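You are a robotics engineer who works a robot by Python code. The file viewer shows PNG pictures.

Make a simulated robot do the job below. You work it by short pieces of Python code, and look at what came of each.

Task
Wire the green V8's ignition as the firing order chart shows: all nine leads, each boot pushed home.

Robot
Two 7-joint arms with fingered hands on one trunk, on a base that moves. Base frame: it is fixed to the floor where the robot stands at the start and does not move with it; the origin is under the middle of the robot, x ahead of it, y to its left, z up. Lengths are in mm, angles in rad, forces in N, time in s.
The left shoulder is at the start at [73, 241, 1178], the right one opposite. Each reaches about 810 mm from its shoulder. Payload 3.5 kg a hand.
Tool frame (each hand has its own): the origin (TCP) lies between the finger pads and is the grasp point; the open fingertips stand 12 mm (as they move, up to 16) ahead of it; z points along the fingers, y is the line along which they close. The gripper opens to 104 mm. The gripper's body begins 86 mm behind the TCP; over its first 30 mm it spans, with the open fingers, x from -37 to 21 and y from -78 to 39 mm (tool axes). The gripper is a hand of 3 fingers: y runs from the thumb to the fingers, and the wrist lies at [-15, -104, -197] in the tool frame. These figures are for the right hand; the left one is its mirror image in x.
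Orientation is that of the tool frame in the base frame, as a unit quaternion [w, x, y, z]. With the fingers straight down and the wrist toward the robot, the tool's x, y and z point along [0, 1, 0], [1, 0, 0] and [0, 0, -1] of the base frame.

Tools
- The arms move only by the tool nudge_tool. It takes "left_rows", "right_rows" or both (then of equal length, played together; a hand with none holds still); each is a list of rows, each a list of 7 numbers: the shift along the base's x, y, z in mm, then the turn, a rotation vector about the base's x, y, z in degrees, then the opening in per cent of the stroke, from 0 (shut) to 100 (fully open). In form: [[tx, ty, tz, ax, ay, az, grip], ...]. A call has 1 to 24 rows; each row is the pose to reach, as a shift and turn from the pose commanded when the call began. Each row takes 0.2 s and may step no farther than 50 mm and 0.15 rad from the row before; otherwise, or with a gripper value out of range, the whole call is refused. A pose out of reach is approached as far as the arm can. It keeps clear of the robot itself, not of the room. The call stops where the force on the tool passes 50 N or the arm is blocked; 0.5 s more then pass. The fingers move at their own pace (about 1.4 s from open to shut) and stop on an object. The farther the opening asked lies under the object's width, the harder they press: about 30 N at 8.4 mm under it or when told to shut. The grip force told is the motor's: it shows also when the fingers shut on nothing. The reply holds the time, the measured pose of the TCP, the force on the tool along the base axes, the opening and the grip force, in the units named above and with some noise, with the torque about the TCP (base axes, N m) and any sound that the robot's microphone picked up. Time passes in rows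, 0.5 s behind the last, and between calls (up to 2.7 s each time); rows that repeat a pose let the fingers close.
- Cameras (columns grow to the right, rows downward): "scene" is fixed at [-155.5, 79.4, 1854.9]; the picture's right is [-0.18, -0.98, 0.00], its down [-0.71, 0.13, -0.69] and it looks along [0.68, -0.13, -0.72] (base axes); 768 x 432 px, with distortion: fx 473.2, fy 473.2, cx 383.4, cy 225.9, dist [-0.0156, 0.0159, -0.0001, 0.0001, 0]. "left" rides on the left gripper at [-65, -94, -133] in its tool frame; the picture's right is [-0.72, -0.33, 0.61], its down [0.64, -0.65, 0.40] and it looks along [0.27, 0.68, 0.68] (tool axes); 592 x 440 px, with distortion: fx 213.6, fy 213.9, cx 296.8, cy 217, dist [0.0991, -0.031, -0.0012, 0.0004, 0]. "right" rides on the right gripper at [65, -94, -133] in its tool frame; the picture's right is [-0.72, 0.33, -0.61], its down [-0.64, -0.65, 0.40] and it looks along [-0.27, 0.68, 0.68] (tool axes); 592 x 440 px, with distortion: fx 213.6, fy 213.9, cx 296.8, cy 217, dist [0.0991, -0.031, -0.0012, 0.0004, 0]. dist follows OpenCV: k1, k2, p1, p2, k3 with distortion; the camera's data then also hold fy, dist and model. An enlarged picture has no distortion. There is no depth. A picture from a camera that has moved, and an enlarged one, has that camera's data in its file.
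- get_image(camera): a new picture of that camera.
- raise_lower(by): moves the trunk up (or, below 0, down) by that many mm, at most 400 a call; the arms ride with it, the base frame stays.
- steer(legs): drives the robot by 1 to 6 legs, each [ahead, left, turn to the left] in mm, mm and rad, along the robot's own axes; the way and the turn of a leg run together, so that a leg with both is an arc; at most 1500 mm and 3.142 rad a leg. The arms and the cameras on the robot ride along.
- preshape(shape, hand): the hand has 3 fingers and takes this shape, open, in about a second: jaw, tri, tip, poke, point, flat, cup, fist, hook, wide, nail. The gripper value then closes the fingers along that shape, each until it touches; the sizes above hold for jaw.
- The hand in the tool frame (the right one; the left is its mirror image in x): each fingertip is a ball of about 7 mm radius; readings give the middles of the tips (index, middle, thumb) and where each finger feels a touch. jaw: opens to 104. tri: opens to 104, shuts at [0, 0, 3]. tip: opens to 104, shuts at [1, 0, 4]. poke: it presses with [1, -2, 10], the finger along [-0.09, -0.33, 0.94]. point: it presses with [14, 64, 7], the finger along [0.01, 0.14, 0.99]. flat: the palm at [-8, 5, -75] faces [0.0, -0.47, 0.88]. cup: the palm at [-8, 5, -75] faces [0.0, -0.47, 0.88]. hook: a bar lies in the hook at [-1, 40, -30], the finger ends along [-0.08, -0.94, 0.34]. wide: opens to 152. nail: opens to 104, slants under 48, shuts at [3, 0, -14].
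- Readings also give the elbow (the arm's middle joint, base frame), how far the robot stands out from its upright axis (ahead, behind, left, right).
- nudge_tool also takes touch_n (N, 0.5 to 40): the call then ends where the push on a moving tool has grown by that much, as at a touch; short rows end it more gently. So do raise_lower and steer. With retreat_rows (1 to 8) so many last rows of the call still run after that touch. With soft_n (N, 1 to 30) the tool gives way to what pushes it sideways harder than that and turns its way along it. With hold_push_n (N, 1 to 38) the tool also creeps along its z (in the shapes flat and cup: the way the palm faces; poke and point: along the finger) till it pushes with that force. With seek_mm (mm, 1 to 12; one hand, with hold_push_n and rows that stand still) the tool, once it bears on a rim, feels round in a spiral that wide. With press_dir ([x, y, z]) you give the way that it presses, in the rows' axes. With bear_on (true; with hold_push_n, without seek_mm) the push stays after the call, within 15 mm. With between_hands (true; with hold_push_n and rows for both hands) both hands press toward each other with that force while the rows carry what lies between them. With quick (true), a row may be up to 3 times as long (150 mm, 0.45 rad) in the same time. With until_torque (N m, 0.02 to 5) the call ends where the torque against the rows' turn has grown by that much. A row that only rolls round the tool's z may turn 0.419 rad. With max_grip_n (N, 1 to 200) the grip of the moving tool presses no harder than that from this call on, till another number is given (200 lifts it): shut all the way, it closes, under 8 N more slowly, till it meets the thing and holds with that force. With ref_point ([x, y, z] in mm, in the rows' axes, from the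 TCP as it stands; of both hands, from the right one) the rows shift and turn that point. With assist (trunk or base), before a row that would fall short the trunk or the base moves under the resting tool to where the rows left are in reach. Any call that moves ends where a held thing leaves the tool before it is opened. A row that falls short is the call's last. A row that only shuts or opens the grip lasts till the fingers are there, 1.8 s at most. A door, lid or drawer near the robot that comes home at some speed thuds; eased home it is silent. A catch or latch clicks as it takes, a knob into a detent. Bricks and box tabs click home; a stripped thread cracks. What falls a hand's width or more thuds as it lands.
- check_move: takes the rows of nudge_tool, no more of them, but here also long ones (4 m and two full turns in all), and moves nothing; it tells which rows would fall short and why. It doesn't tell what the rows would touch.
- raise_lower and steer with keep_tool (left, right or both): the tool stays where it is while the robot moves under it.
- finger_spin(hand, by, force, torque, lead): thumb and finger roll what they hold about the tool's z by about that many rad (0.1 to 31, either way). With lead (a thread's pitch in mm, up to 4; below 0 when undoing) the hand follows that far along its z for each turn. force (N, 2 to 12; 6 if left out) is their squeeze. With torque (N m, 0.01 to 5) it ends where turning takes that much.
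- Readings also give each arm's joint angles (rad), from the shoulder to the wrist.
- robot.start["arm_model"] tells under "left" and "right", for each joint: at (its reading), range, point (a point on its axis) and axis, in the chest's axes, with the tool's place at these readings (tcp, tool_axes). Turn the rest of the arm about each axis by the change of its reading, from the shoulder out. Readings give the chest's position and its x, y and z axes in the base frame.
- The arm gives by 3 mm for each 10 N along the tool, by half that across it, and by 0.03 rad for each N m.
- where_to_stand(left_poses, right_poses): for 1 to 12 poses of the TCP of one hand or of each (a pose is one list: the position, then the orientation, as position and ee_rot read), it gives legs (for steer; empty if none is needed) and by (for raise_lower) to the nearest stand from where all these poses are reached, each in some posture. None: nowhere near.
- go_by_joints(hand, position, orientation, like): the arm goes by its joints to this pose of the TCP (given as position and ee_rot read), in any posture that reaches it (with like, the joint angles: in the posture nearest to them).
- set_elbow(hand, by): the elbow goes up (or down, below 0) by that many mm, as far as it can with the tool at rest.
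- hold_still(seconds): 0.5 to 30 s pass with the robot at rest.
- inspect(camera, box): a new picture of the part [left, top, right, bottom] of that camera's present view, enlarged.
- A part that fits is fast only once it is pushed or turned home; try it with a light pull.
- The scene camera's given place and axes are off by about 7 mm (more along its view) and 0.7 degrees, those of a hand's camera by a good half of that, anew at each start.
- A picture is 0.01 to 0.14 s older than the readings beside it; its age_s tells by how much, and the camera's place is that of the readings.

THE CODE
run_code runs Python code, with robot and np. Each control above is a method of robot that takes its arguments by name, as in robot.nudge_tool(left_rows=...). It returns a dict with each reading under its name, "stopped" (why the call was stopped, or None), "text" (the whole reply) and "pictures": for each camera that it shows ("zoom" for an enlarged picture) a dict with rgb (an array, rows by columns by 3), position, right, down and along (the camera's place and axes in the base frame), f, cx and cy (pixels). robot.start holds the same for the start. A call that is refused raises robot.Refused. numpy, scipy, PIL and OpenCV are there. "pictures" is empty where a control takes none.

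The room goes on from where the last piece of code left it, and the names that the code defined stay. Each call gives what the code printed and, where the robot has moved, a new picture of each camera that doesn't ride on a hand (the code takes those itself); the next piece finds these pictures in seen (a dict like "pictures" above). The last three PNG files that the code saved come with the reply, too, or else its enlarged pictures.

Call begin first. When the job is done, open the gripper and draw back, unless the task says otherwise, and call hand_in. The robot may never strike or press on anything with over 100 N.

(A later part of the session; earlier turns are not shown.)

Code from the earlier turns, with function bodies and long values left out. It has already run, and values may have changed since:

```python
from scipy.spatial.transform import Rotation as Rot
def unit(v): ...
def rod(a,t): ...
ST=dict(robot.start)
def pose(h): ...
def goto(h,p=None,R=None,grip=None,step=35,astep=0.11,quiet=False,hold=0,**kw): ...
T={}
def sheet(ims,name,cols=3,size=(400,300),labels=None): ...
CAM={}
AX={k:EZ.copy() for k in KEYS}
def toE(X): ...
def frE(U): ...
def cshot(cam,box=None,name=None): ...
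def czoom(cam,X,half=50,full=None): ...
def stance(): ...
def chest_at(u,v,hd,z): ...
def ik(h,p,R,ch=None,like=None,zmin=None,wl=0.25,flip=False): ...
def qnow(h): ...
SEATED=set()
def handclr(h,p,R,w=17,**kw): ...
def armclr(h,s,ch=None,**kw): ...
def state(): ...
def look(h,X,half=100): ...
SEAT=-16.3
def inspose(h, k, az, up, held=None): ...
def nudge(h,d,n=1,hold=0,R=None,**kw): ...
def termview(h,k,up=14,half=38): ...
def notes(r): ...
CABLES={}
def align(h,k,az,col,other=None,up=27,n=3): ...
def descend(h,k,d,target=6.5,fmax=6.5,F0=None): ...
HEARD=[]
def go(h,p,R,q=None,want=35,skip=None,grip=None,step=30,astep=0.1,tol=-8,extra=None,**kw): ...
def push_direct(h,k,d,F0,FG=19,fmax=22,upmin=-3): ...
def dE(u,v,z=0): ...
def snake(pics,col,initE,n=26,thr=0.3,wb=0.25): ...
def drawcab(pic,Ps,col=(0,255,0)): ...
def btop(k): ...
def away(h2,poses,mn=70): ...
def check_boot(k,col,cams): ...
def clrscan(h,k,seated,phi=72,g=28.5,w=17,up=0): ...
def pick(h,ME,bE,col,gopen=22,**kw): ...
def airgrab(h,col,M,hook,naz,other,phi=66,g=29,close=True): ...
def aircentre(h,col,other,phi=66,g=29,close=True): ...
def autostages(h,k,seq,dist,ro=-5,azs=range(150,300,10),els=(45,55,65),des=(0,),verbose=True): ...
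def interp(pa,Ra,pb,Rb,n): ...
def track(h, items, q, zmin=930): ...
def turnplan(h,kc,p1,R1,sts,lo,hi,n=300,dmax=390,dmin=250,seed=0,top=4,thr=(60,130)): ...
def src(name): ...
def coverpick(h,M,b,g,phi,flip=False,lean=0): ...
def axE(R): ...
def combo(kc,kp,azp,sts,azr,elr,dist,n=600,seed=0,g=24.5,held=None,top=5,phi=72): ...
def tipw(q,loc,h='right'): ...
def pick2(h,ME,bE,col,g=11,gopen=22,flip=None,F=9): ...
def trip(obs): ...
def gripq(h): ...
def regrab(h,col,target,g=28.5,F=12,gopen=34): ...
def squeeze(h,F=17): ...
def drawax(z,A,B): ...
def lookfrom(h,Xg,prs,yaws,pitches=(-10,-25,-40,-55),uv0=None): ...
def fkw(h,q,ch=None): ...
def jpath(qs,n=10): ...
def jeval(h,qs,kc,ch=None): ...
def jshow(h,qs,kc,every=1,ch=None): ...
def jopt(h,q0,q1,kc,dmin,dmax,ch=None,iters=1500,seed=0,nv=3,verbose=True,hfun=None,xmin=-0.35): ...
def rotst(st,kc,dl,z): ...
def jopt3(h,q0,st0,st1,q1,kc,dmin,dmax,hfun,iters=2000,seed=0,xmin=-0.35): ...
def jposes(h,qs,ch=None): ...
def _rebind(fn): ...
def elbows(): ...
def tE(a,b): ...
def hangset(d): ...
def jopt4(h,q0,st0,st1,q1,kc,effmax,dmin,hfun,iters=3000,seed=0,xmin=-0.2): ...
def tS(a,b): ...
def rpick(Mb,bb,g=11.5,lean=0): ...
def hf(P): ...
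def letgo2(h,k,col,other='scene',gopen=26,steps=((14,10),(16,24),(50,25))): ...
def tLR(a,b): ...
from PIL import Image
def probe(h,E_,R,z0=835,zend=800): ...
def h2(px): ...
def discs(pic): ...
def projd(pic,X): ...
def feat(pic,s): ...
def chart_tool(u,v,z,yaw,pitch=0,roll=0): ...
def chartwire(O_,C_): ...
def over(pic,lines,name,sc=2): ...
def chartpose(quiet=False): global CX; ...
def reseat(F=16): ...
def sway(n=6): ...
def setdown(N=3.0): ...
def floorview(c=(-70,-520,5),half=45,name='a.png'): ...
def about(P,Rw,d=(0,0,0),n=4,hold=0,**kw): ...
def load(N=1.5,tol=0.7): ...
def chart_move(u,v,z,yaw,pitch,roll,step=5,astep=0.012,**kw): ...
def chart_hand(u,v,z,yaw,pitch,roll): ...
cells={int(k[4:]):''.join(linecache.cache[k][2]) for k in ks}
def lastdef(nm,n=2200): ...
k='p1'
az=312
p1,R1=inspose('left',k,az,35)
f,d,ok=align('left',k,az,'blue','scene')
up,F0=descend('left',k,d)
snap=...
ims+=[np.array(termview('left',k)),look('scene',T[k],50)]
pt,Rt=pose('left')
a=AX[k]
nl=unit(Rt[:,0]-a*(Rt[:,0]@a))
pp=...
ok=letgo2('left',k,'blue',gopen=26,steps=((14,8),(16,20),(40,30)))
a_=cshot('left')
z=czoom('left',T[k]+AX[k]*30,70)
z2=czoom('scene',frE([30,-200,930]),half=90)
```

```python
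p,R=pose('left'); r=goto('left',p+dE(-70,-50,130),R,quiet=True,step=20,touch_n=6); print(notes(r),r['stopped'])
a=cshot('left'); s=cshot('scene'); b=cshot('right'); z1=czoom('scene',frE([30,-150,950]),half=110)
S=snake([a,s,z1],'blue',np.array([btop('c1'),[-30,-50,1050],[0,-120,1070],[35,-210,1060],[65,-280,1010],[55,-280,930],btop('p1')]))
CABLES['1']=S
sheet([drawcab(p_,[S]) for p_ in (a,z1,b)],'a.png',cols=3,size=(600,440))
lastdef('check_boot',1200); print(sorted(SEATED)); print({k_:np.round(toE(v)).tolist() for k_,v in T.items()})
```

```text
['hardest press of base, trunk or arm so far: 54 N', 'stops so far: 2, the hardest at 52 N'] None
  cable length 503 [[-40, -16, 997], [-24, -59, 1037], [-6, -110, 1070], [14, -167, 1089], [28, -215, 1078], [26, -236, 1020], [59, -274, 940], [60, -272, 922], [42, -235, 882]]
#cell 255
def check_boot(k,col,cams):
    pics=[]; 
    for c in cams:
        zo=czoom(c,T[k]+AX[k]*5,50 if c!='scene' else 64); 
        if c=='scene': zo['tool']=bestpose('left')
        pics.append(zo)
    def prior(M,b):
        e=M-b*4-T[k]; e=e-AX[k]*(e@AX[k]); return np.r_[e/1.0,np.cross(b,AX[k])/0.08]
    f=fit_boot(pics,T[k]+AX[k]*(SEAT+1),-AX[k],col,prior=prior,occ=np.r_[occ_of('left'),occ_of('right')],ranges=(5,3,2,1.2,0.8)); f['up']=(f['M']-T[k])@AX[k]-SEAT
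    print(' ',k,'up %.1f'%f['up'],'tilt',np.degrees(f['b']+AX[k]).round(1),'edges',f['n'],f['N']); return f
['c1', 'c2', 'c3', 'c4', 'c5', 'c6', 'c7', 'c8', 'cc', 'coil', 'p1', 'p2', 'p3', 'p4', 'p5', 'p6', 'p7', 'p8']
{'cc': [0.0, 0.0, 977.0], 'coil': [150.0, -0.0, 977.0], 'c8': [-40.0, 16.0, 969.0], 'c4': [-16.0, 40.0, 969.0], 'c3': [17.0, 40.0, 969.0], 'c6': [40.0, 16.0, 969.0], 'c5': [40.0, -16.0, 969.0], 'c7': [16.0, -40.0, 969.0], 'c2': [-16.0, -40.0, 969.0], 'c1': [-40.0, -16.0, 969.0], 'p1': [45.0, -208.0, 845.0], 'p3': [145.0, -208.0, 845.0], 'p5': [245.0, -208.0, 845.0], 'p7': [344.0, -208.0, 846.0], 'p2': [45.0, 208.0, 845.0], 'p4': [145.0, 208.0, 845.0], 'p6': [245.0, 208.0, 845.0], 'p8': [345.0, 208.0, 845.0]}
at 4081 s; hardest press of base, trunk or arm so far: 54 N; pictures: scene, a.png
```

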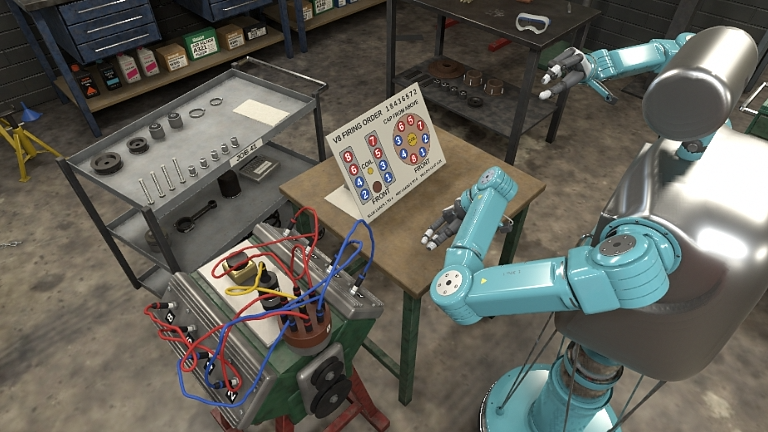

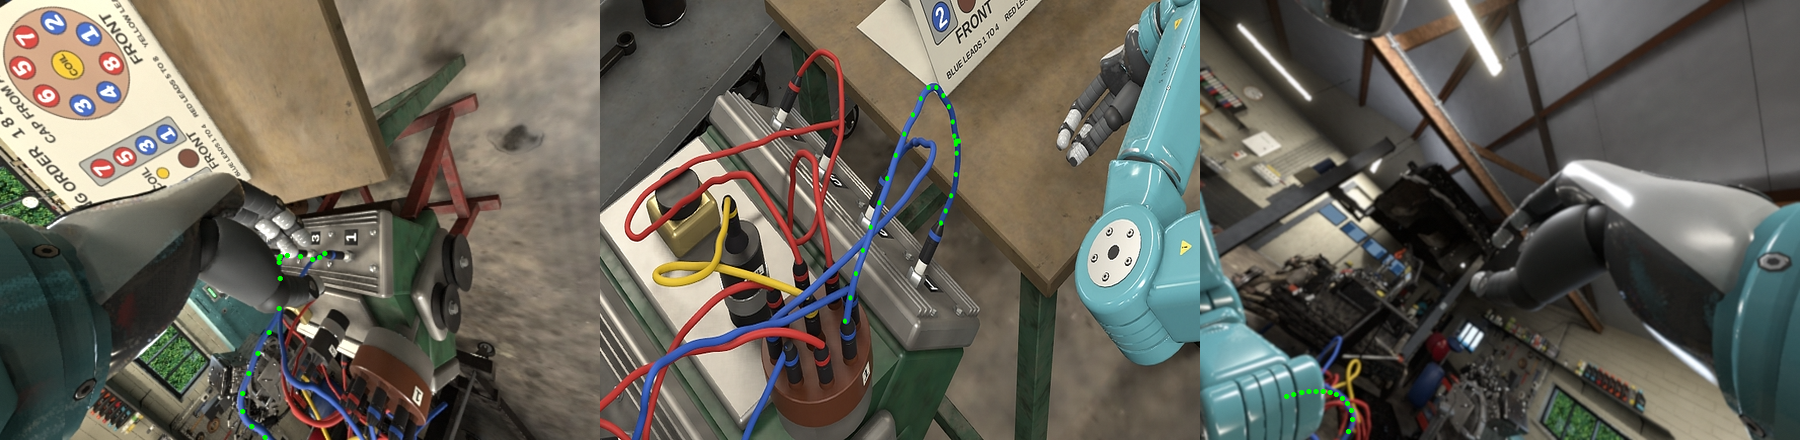

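```python
COL={**{'p%d'%i:('blue' if i<5 else 'red') for i in range(1,9)},**{'c%d'%i:('blue' if i<5 else 'red') for i in range(1,9)},'cc':'yellow','coil':'yellow'}
ims=[]; UP={}
for k_ in ('p1','p3','p5','p7','p2','p4','p6','p8','coil'):
    try:
        f=check_boot(k_,COL[k_],('scene',)); ims.append(f['ims'][0]); UP[k_]=f['up']
    except Exception as e: print(k_,e)
sheet(ims,'a.png',cols=5,size=(390,330))
```

```text
p1 up 0.1 tilt [-0.  -0.2 -0.2] edges 53 63
  p3 up 0.2 tilt [ 1.9  0.8 -0.4] edges 24 33
  p5 up 1.6 tilt [ 6.   1.2 -1.8] edges 24 28
  p7 up 0.3 tilt [-1.3  0.4  1.2] edges 53 58
  p2 up 0.2 tilt [ 0.8 -0.1  0.6] edges 43 52
  p4 up 0.8 tilt [ 2.1  1.6 -0.1] edges 42 51
  p6 up 1.1 tilt [-0.2  1.9 -1.6] edges 42 45
  p8 up 1.1 tilt [ 1.   1.6 -0.7] edges 58 61
  coil up 0.7 tilt [1.4 0.7 0. ] edges 30 39
at 4081 s; hardest press of base, trunk or arm so far: 54 N; pictures: a.png
```

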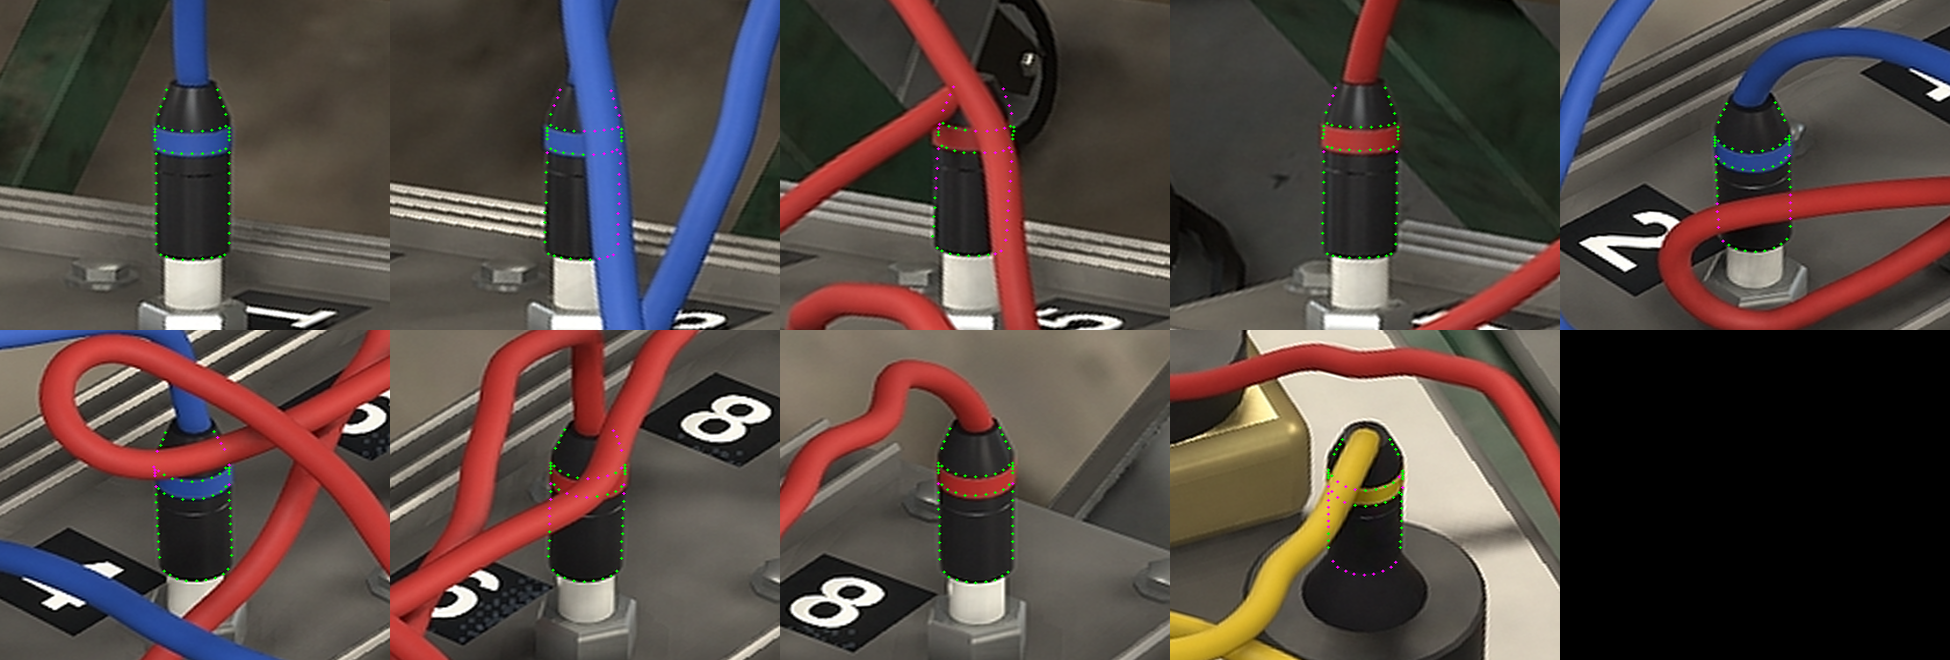

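```python
ims=[]
for k_ in ('c1','c8','c4','c3','c6','c5','c7','c2','cc'):
    try:
        f=check_boot(k_,COL[k_],('scene',)); ims.append(f['ims'][0]); UP[k_]=f['up']
    except Exception as e: print(k_,e)
sheet(ims,'a.png',cols=5,size=(390,330))
z=czoom('scene',frE([0,0,985]),half=32); Image.fromarray(z['rgb']).resize((1536,864),Image.LANCZOS).save('b.png')
```

```text
c1 up 0.9 tilt [-2.3  1.9  0.1] edges 51 61
  c8 up 0.5 tilt [0.5 0.1 0. ] edges 47 53
  c4 up 0.5 tilt [-0.2 -1.1  0. ] edges 44 55
  c3 up 0.5 tilt [3.  1.1 0.1] edges 31 36
  c6 up -1.2 tilt [-1.9 -7.3  0.5] edges 34 45
  c5 up -2.3 tilt [-11.6  -0.4   1.2] edges 39 49
  c7 up 0.9 tilt [-1.   1.2  0. ] edges 35 44
  c2 up 0.3 tilt [1.1 1.  0. ] edges 33 37
  cc up 4.0 tilt [2.9 1.3 0.1] edges 34 46
at 4081 s; hardest press of base, trunk or arm so far: 54 N; pictures: a.png, b.png
```

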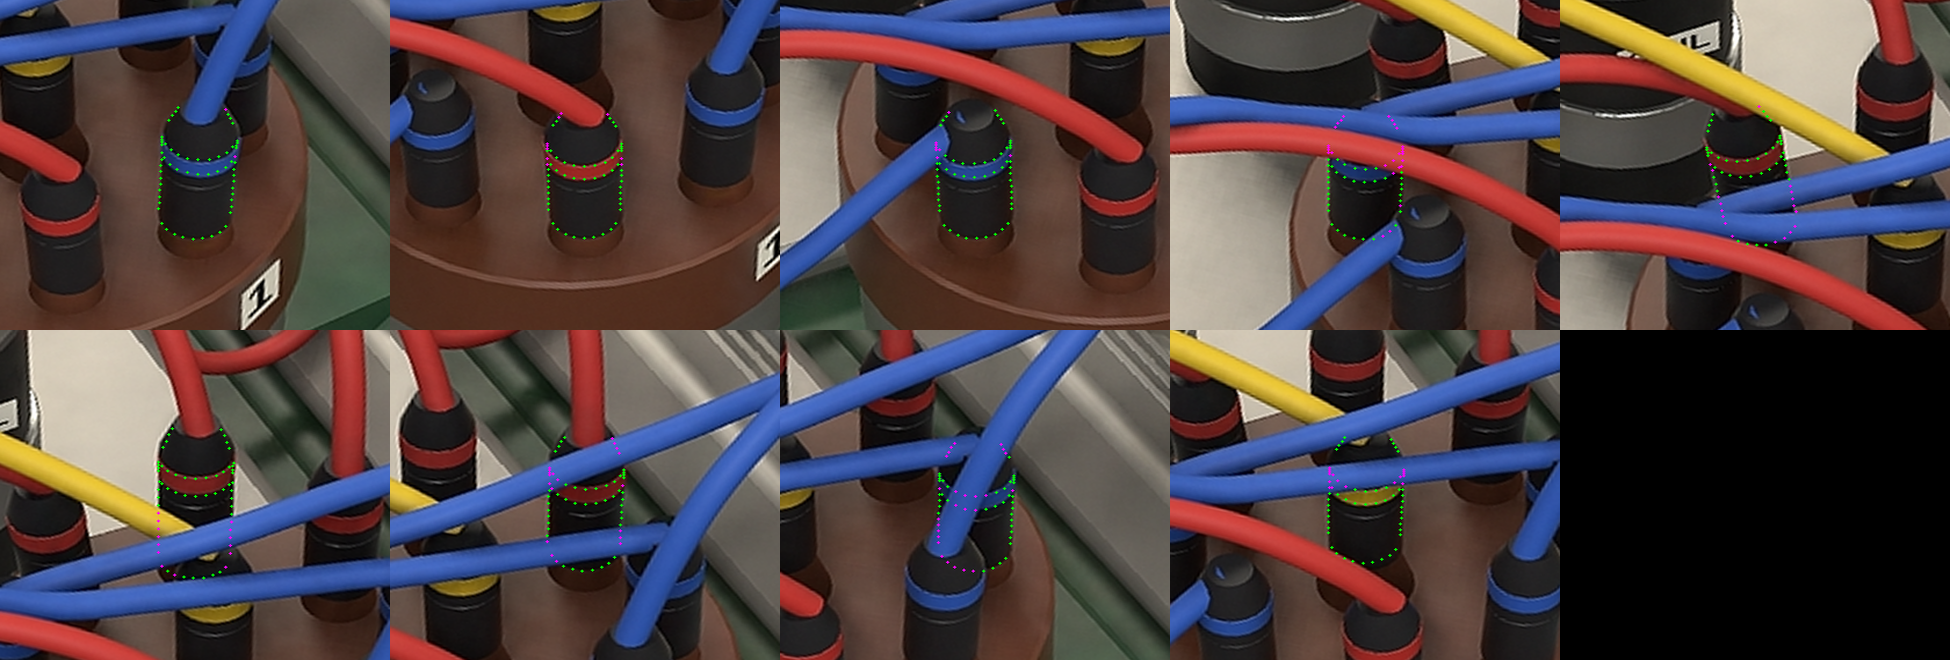

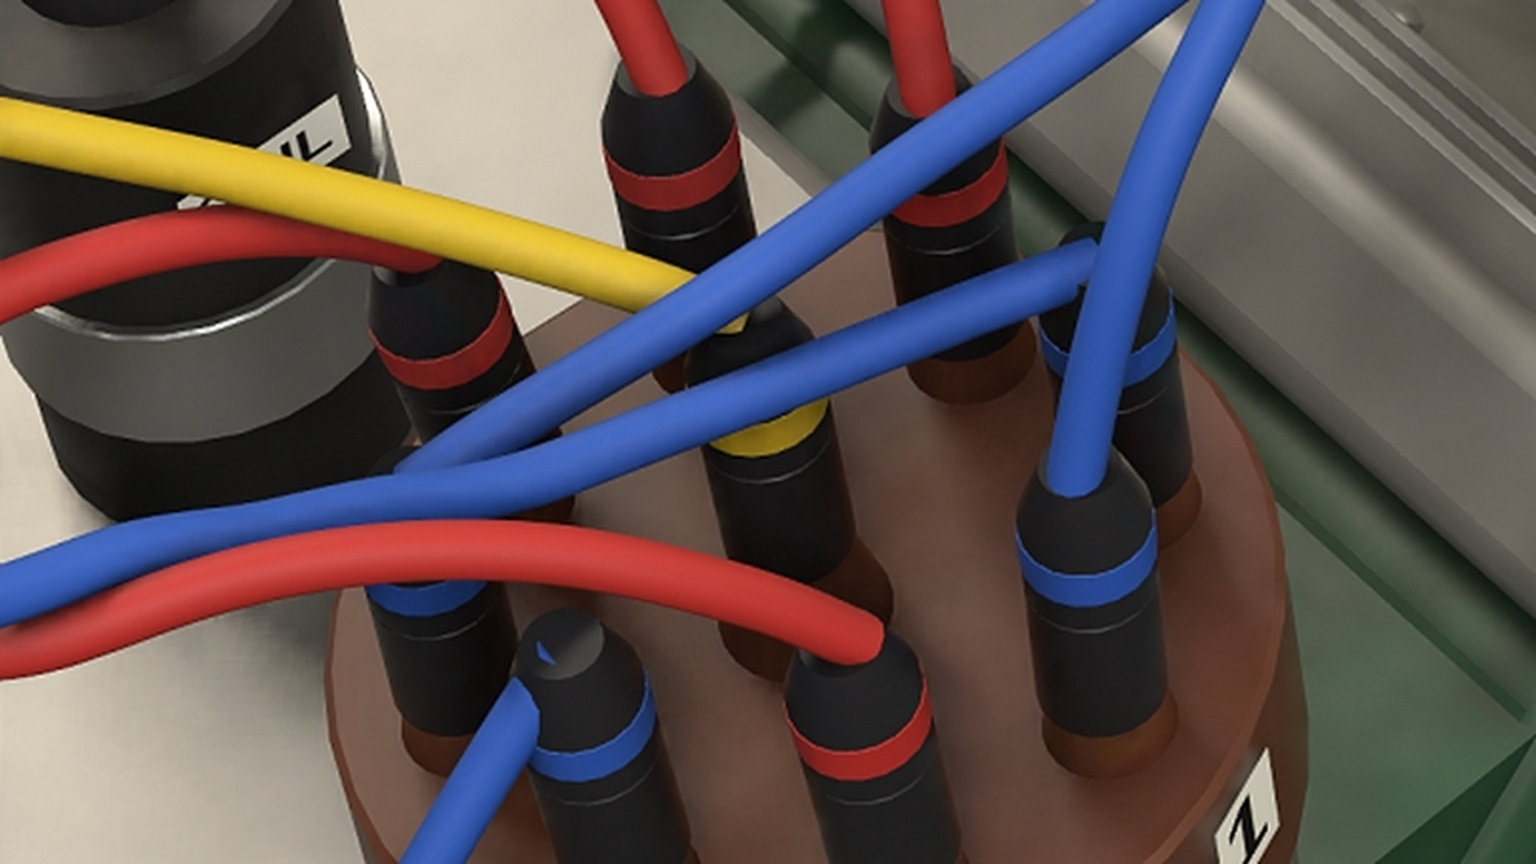

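```python
import types
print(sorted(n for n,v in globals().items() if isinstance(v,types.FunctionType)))
for i,c in cells.items():
    if "check_boot('cc'" in c or "'cc'" in c and 'check_boot' in c: print(i,c[:300].replace('\n',' ; '))
print(SEAT, toE(T['cc']), toE(T['c1']), HEARD)
```

```text
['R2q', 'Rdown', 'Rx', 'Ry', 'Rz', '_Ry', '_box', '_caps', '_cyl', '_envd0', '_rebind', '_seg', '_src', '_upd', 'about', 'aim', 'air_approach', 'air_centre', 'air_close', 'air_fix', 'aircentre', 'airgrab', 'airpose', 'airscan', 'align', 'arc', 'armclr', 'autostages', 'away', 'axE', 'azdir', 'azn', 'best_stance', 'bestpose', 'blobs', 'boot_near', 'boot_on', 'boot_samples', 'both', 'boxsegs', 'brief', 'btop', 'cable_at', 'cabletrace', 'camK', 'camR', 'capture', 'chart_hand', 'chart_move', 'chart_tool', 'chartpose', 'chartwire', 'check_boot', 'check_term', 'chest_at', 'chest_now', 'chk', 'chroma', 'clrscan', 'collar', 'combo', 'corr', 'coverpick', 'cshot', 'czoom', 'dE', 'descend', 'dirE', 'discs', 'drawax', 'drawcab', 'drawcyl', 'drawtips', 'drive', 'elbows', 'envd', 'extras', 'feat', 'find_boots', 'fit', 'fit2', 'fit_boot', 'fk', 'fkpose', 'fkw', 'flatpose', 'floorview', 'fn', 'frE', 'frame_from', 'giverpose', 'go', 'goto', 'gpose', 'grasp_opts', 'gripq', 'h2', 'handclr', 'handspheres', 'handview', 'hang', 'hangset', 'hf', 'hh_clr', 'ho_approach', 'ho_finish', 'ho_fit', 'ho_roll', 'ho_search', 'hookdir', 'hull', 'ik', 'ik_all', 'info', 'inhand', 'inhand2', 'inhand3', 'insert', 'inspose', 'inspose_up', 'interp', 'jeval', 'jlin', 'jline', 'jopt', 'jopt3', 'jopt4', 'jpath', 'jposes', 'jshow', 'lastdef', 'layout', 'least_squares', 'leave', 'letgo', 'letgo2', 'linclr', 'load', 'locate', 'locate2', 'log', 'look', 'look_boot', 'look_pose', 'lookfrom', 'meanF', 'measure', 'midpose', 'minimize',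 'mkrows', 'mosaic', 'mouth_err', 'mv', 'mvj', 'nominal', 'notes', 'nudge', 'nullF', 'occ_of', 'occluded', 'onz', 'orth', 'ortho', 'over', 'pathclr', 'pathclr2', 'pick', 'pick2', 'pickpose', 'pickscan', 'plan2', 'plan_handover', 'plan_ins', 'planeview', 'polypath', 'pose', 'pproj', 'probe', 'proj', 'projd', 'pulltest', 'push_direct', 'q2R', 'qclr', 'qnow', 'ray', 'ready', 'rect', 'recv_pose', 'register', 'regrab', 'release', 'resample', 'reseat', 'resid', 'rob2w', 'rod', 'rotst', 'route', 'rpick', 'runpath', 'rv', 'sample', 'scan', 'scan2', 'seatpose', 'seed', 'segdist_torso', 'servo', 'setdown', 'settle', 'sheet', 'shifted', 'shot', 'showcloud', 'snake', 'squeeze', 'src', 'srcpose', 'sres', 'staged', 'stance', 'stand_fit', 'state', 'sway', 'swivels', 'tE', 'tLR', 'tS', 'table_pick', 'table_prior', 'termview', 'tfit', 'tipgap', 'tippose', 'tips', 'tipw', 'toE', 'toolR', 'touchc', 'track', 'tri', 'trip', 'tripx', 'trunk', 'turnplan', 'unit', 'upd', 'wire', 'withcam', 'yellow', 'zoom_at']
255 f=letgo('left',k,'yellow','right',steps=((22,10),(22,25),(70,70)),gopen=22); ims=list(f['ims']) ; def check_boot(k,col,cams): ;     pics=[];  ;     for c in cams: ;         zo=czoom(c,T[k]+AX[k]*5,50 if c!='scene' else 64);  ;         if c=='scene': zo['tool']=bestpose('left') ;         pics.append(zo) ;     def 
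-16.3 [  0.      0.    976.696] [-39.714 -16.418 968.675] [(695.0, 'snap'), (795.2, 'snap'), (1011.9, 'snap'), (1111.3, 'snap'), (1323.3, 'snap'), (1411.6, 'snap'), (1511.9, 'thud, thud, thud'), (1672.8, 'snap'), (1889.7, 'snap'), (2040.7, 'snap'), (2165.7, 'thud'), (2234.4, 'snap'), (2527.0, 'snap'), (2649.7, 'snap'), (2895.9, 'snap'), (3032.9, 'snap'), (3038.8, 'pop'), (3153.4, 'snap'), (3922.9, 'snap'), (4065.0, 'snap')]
at 4081 s; hardest press of base, trunk or arm so far: 54 N; pictures: none, as the robot has not moved
```

```python
for nm in ('lookfrom','look_pose','aim','go'): lastdef(nm,1200)
```

```text
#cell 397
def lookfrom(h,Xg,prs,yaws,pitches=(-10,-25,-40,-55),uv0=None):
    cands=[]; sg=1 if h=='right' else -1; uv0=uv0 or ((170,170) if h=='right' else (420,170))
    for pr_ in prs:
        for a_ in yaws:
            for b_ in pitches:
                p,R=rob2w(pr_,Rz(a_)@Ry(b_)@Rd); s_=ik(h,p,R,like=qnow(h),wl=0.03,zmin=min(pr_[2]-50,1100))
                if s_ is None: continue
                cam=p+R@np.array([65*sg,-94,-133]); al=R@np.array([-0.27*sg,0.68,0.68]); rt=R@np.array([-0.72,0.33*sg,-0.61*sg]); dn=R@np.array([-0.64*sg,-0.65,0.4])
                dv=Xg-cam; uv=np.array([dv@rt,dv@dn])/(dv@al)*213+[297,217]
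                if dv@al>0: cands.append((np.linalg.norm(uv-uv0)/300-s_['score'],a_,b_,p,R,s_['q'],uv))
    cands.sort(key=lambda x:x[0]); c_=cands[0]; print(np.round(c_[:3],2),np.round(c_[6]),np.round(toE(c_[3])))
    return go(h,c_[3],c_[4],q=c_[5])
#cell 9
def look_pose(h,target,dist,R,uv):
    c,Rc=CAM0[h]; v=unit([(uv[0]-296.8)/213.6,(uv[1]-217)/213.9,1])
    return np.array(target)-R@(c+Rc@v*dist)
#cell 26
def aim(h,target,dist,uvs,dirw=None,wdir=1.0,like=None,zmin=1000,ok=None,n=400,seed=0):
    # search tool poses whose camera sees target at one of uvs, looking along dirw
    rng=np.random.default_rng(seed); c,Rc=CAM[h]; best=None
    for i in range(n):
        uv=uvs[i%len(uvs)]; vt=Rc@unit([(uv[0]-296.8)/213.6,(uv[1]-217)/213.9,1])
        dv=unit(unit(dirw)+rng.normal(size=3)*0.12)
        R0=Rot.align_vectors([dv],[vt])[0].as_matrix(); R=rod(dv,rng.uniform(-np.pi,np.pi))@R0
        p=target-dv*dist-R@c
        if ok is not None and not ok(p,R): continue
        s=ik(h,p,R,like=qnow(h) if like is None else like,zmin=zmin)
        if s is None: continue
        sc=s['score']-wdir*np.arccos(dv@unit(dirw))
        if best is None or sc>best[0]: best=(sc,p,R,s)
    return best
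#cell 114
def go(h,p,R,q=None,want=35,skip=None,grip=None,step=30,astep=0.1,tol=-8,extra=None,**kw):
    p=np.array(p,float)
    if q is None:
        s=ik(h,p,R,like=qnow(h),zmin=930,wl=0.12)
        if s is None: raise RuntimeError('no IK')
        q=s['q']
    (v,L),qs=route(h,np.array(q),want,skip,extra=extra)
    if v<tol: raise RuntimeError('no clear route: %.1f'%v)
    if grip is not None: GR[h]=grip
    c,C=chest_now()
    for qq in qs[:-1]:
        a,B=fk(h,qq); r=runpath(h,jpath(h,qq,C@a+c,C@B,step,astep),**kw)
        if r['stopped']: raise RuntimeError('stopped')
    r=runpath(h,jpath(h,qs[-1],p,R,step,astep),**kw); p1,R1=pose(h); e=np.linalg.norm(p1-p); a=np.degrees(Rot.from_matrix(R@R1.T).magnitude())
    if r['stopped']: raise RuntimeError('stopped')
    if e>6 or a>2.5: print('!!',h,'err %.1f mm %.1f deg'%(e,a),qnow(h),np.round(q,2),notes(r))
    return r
at 4081 s; hardest press of base, trunk or arm so far: 54 N; pictures: none, as the robot has not moved
```

```python
def viewfrom(h,X,dirE_,dist,uvs=None,minc=60,n=500,seed=0,zmin=900):
    uvs=uvs or ([(420,200),(400,280),(450,140),(380,120),(440,300)] if h=='left' else [(170,200),(190,280),(140,140),(210,120),(150,300)])
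    rng=np.random.default_rng(seed); c,Rc=CAM[h]; dv=unit(dE(*dirE_)); cand=[]; ch=chest_at(*np.r_[stance(),ST['chest position'][2]])
    for i in range(n):
        uv=uvs[i%len(uvs)]; vt=Rc@unit([(uv[0]-296.8)/213.6,(uv[1]-217)/213.9,1])
        R=rod(dv,rng.uniform(-np.pi,np.pi))@Rot.align_vectors([dv],[vt])[0].as_matrix(); p=X-dv*dist-R@c
        cl=min(handclr(h,p,R,28))
        if cl<minc: continue
        s=ik(h,p,R,like=qnow(h),zmin=zmin)
        if s is None: continue
        ca=armclr(h,s,ch)
        if ca<minc: continue
        cand.append((s['score']+min(cl,110)/500-0.08*np.abs(s['q']-qnow(h)).max(),p,R,s,cl,ca,uv))
    cand.sort(key=lambda x:-x[0])
    for c_ in cand[:3]: print(round(float(c_[0]),2),np.round(toE(c_[1])),np.round(c_[3]['q'],1),round(c_[4]),round(c_[5]),c_[6])
    return cand[0] if cand else None
X=T['cc']+[0,0,-10]
c_=viewfrom('left',X,(1,1,-0.2),270)
print(qnow('left'))
```

```text
0.28 [-172.   -6. 1002.] [-0.   0.7 -0.2  2.2 -0.7 -1.5  0.8] 91 202 (380, 120)
0.28 [-175.   -7.  989.] [-0.1  0.7 -0.2  2.2 -0.6 -1.5  0.9] 95 207 (380, 120)
0.28 [-173.   -6. 1000.] [-0.   0.7 -0.2  2.2 -0.7 -1.5  0.8] 92 203 (380, 120)
[ 0.986  0.347 -1.229  1.95   0.272 -2.004 -0.157]
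at 4081 s; hardest press of base, trunk or arm so far: 54 N; pictures: none, as the robot has not moved
```

```python
r=go('left',c_[1],c_[2],q=c_[3]['q'],want=50,tol=0); print(notes(r)); r=nudge('left',[0,0,0],hold=3)
state()
a=cshot('left'); z=czoom('left',T['cc']+[0,0,-3],70)
ims=[]
for k_ in ('cc','c1','c2','c7','c8','c5'):
    try:
        f=check_boot(k_,COL[k_],('left',)); ims.append(f['ims'][0])
    except Exception as e: print(k_,e)
sheet(ims,'a.png',cols=3,size=(560,420))
sheet([Image.fromarray(a['rgb']),Image.fromarray(z['rgb'])],'b.png',cols=2,size=(888,660))
```

```text
['hardest press of base, trunk or arm so far: 54 N', 'stops so far: 2, the hardest at 52 N']
t 4086 stance [-508. -551.    8.] chest z 1275.2
  L E [-172.4   -6.2 1002.4] F [-0.5, 0.8, 0.1] w 28.3 gf 0.1 q [ 0.3   1.13 -0.74  2.17 -0.39 -1.8   1.22]
  R E [-156.3 -575.7 1350.6] F [0.6, -1.0, -1.0] w 29.8 gf 0.0 q [ 1.95  1.33 -1.7   2.43  1.09  0.33  0.57]
  cc up 1.0 tilt [-2.8 -0.6  0.1] edges 42 52
  c1 up 1.3 tilt [-1.6  3.1  0.1] edges 55 57
  c2 up 1.5 tilt [1.  2.4 0.1] edges 54 56
  c7 up 1.4 tilt [-2.1  1.3  0.1] edges 57 60
  c8 up 1.1 tilt [ 0.1 -0.7  0. ] edges 52 56
  c5 up -0.8 tilt [-3.1  2.7  0.1] edges 23 31
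at 4086 s; hardest press of base, trunk or arm so far: 54 N; pictures: scene, a.png, b.png
```

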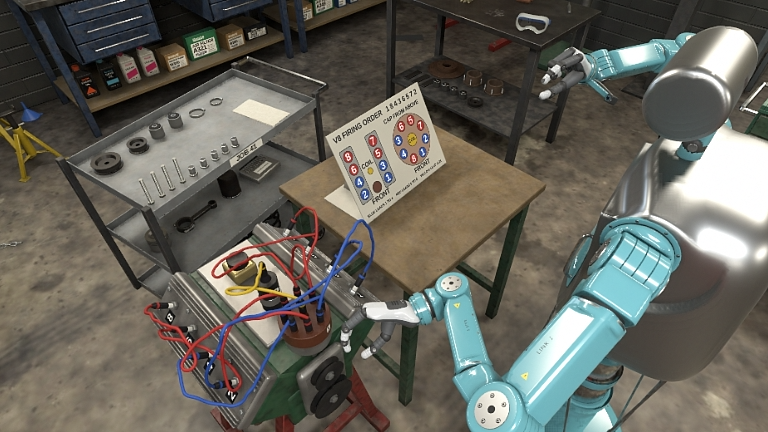

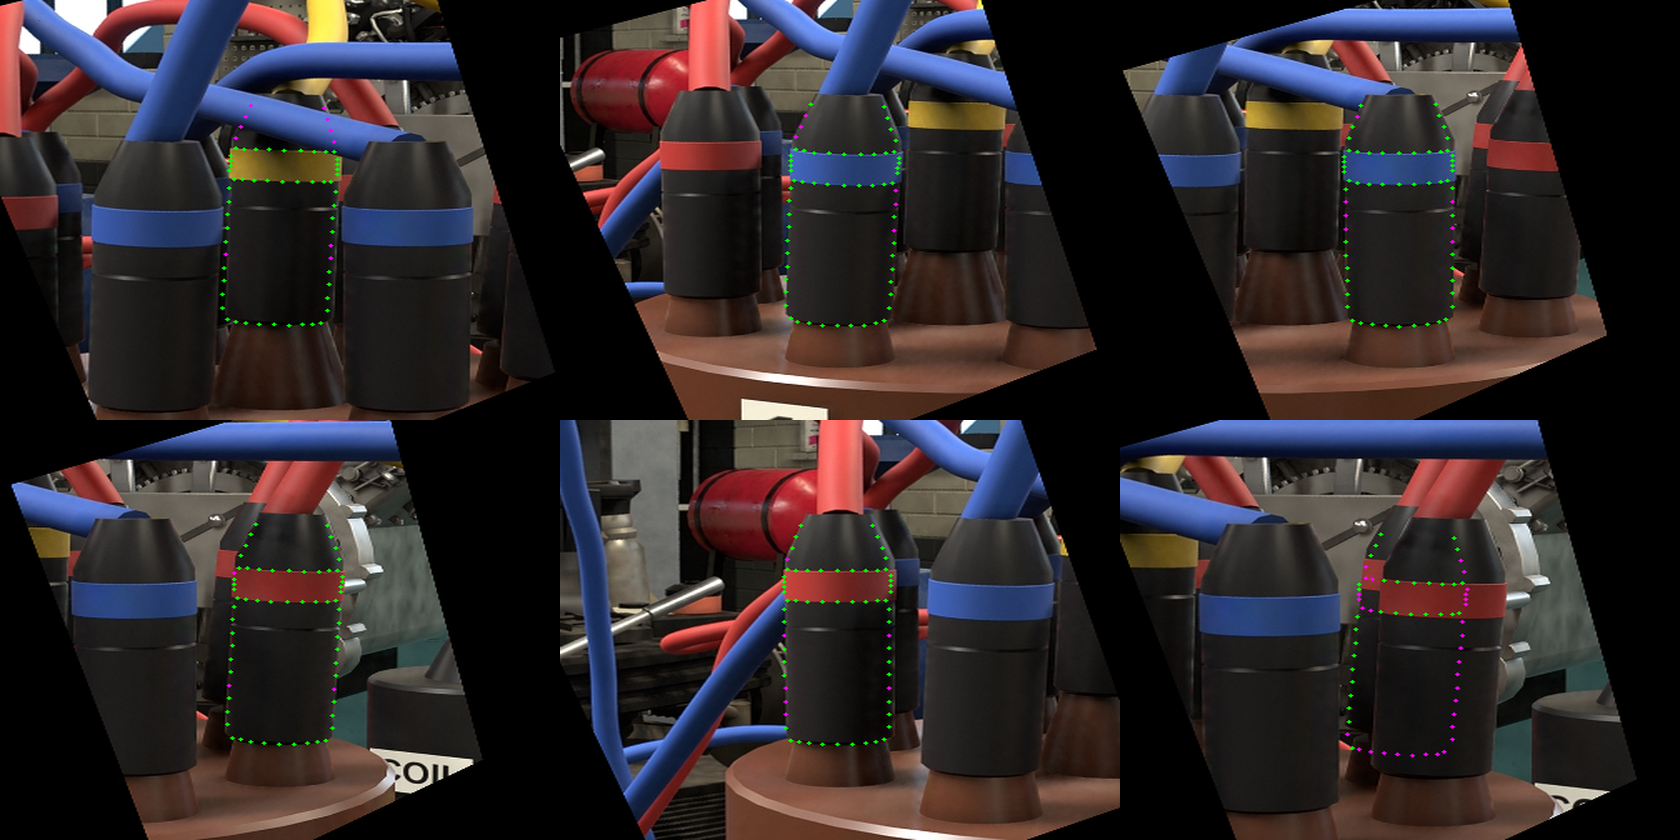

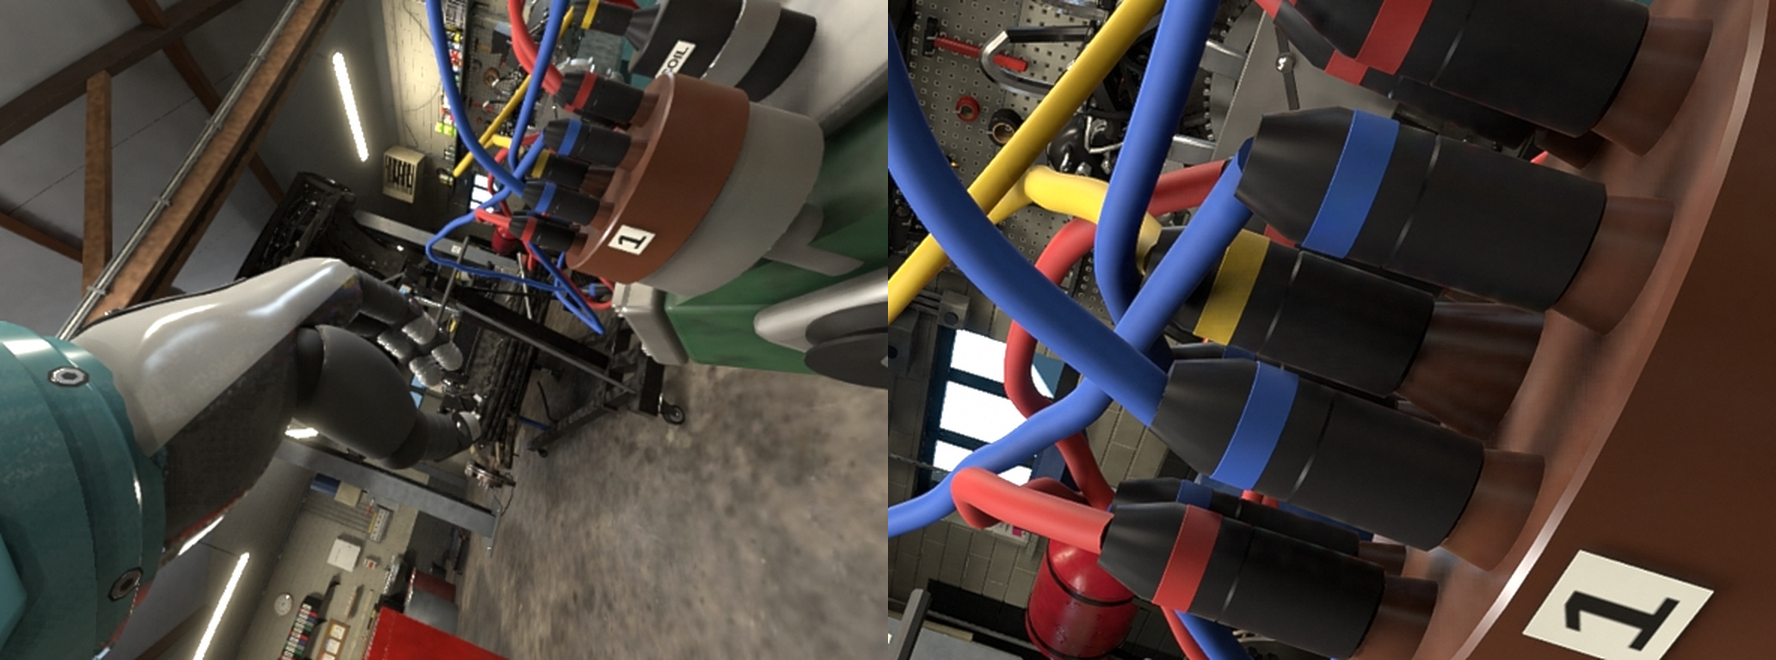

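```python
for dv_,dist_ in (((1,-0.22,-0.35),300),((0.1,1,-0.3),400),((1,-0.9,-0.25),320),((1,0.25,-0.3),300)):
    print(dv_); c2_=viewfrom('left',X,dv_,dist_,minc=70,n=300)
print('right'); c3_=viewfrom('right',X,(0.05,1,-0.3),480,minc=70,n=300)
```

```text
(1, -0.22, -0.35)
0.27 [-102.   93. 1110.] [-0.3  2.  -0.6  1.8 -1.4 -0.9  2. ] 98 249 (380, 120)
0.27 [-103.   85. 1115.] [-0.2  2.  -0.6  1.8 -1.4 -0.9  1.9] 98 250 (380, 120)
0.26 [-104.   60. 1125.] [-0.3  2.1 -0.6  1.9 -1.3 -1.   1.6] 97 251 (380, 120)
(0.1, 1, -0.3)
-0.06 [ -63. -204. 1123.] [ 0.6  0.1 -0.7  1.8 -1.5 -1.8  0.7] 74 194 (440, 300)
-0.09 [ -70. -205. 1120.] [ 0.5  0.1 -0.7  1.8 -1.5 -1.9  0.8] 79 194 (440, 300)
-0.09 [ -71. -205. 1120.] [ 0.5  0.1 -0.7  1.8 -1.5 -1.9  0.8] 79 194 (440, 300)
(1, -0.9, -0.25)
-0.01 [-175.   70.  923.] [ 0.4  0.8  0.8  0.6  1.1 -1.7  1.2] 114 272 (440, 300)
-0.02 [-177.   67.  926.] [ 0.4  0.8  0.6  0.7  1.3 -1.7  1.3] 115 272 (440, 300)
-0.04 [-155.   68.  940.] [ 0.5  0.7  0.8  0.6  1.2 -1.7  1.3] 93 267 (400, 280)
(1, 0.25, -0.3)
0.38 [-164.   68. 1085.] [ 0.4  1.8 -1.1  2.2 -0.7 -1.1  1.8] 123 266 (450, 140)
0.38 [-165.   70. 1083.] [ 0.4  1.8 -1.1  2.1 -0.7 -1.1  1.8] 123 266 (450, 140)
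0.38 [-169.   75. 1074.] [ 0.2  1.9 -0.9  2.1 -0.7 -1.1  1.9] 124 266 (450, 140)
right
0.29 [-126. -327. 1056.] [ 0.9  0.2 -1.2  1.4  2.2 -0.7  1.5] 145 202 (210, 120)
0.28 [-125. -330. 1047.] [ 0.9  0.2 -1.2  1.4  2.1 -0.7  1.4] 143 199 (210, 120)
0.28 [-124. -331. 1042.] [ 0.9  0.2 -1.2  1.3  2.1 -0.7  1.3] 142 198 (210, 120)
at 4086 s; hardest press of base, trunk or arm so far: 54 N; pictures: none, as the robot has not moved
```

```python
r=go('left',c2_[1],c2_[2],q=c2_[3]['q'],want=60,tol=0); print(notes(r))
r=go('right',c3_[1],c3_[2],q=c3_[3]['q'],want=60,tol=0); print(notes(r)); r=nudge('right',[0,0,0],hold=3)
state(); elbows()
ims=[]
for k_,cams in (('c5',('right',)),('c7',('right',)),('c6',('left',)),('c3',('left',)),('c4',('left',)),('c8',('left',)),('coil',('right',)),('cc',('right',))):
    try:
        f=check_boot(k_,COL[k_],cams); ims.append(f['ims'][0])
    except Exception as e: print(k_,e)
sheet(ims,'a.png',cols=4,size=(480,380))
z=czoom('left',T['cc']+[0,0,-3],70); z2=czoom('right',T['cc']+[0,0,-3],50)
sheet([Image.fromarray(z['rgb']),Image.fromarray(z2['rgb'])],'b.png',cols=2,size=(888,660))
```

```text
['hardest press of base, trunk or arm so far: 54 N', 'stops so far: 2, the hardest at 52 N']
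['hardest press of base, trunk or arm so far: 54 N', 'stops so far: 2, the hardest at 52 N']
t 4096 stance [-508. -551.    8.] chest z 1272.9
  L E [-164.9   67.  1084.3] F [0.4, 0.6, 1.0] w 28.3 gf 0.1 q [ 0.11  1.89 -0.87  2.16 -0.7  -1.14  1.87]
  R E [-126.  -325.6 1055.9] F [0.8, -0.2, 0.1] w 29.8 gf 0.1 q [ 1.03  0.26 -1.38  1.39  2.34 -0.61  1.36]
elbows [-522.  -10. 1346.] [-173. -793. 1101.]
  c5 up 0.7 tilt [-3.4 -4.4  0.3] edges 20 23
  c7 up 0.7 tilt [-3.5  1.6  0.1] edges 44 52
  c6 up 1.1 tilt [ 1.  -4.4  0.2] edges 29 32
  c3 up 5.4 tilt [ 7.4 -3.5  0.6] edges 10 21
  c4 up 0.1 tilt [-2.6 -1.1  0.1] edges 32 53
  c8 up 0.6 tilt [ 0.9 -0.8  0. ] edges 50 56
  coil up 0.1 tilt [0.9 0.  0. ] edges 49 51
  cc up 0.4 tilt [0.3 2.4 0.1] edges 32 36
at 4096 s; hardest press of base, trunk or arm so far: 54 N; pictures: scene, a.png, b.png
```

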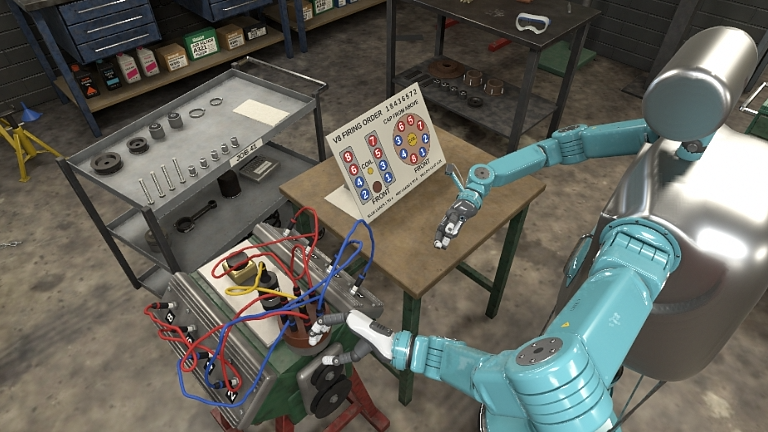

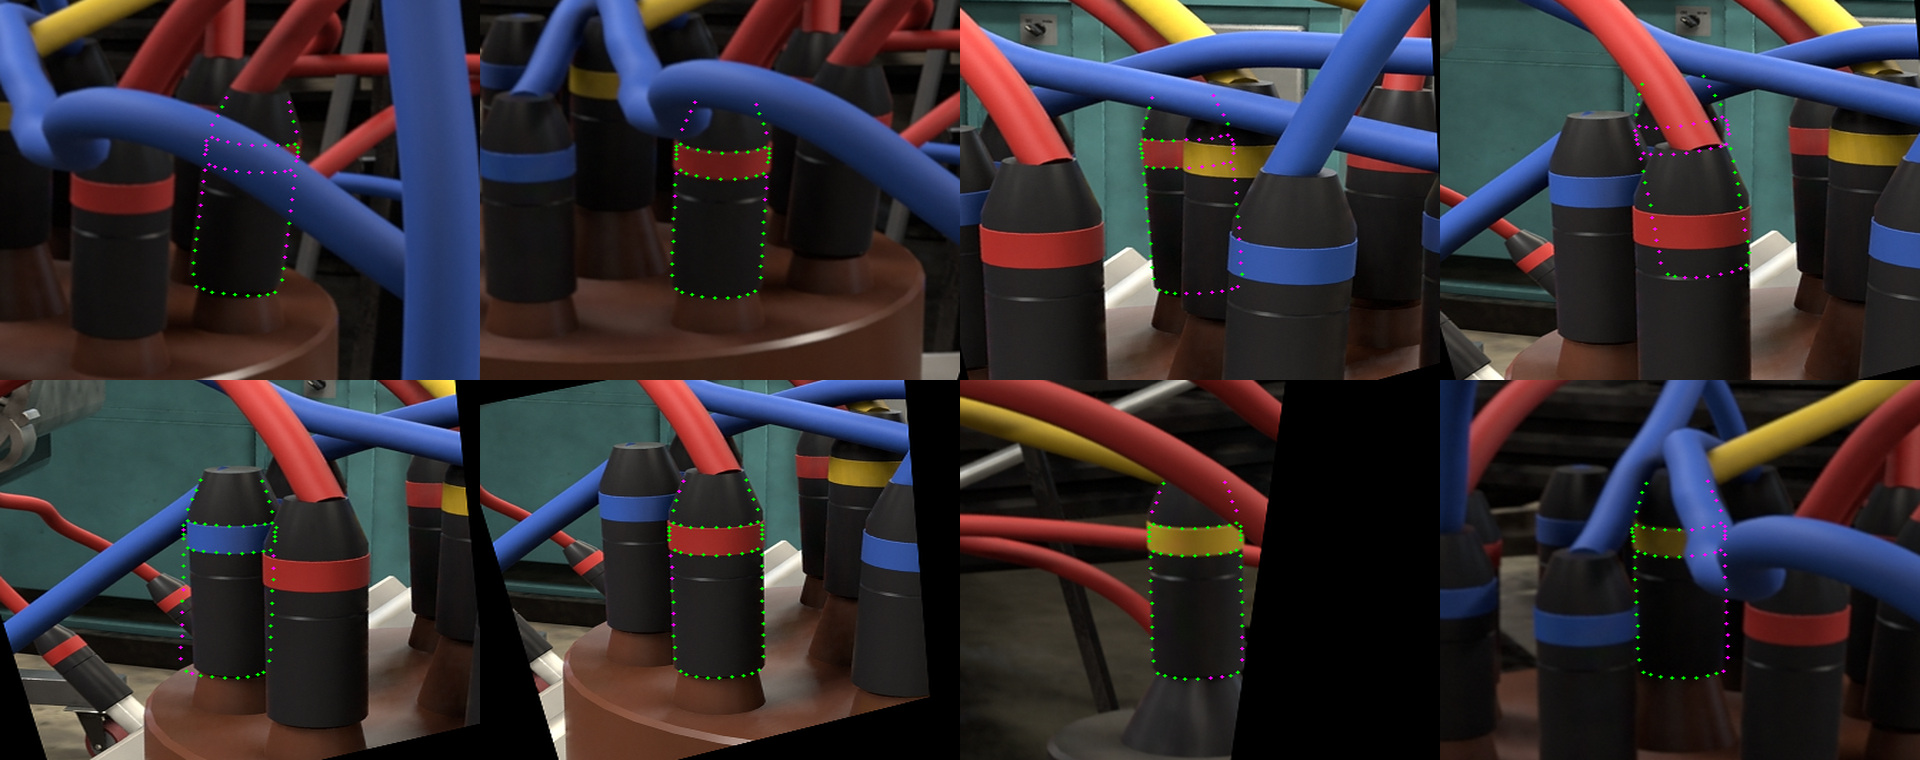

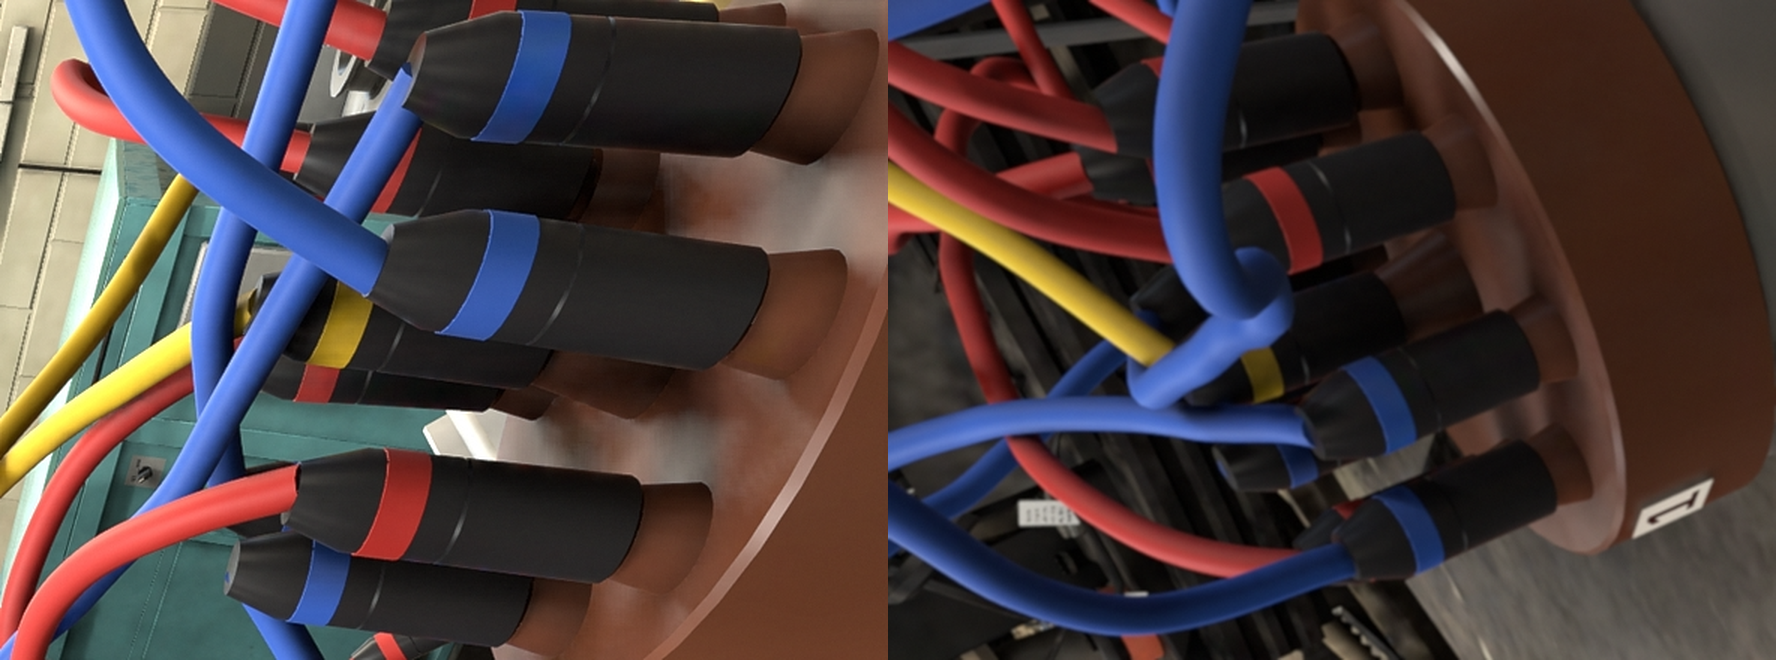

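```python
p,R=pose('left'); r=goto('left',p+dE(-50,10,90),R,quiet=True,step=20,hold=2); print(notes(r),r['stopped'])
ims=[]
for k_,cams in (('p1',('right',)),('p3',('right',)),('p5',('right',)),('p7',('right',)),('c3',('left',)),('c3',('scene',)),('c6',('left',)),('p8',('left',))):
    try:
        f=check_boot(k_,COL[k_],cams); ims.append(f['ims'][0])
    except Exception as e: print(k_,str(e)[:80])
sheet(ims,'a.png',cols=4,size=(480,380))
z=czoom('scene',frE([290,-590,930]),half=110); z2=czoom('scene',frE([130,30,930]),half=170)
sheet([Image.fromarray(z['rgb']),Image.fromarray(z2['rgb'])],'b.png',cols=2,size=(960,540))
```

```text
['hardest press of base, trunk or arm so far: 54 N', 'stops so far: 2, the hardest at 52 N'] None
<string>:12: RuntimeWarning: invalid value encountered in arccos
  p1 up 23.7 tilt [ 8.9  4.  -0.5] edges 13 48
  p3 up 1.0 tilt [-0.  0. -0.] edges 0 0
  p5 up 1.0 tilt [-0.  0. -0.] edges 0 0
  p7 up 1.0 tilt [-0.  0. -0.] edges 0 0
  c3 up 3.8 tilt [12.9  0.3  1.5] edges 21 30
  c3 up 0.5 tilt [3.  1.2 0.1] edges 31 36
  c6 up 1.5 tilt [8.  3.7 0.7] edges 23 27
  p8 up 0.0 tilt [ 2.1  3.9 -1.8] edges 62 62
at 4098 s; hardest press of base, trunk or arm so far: 54 N; pictures: scene, a.png, b.png
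```

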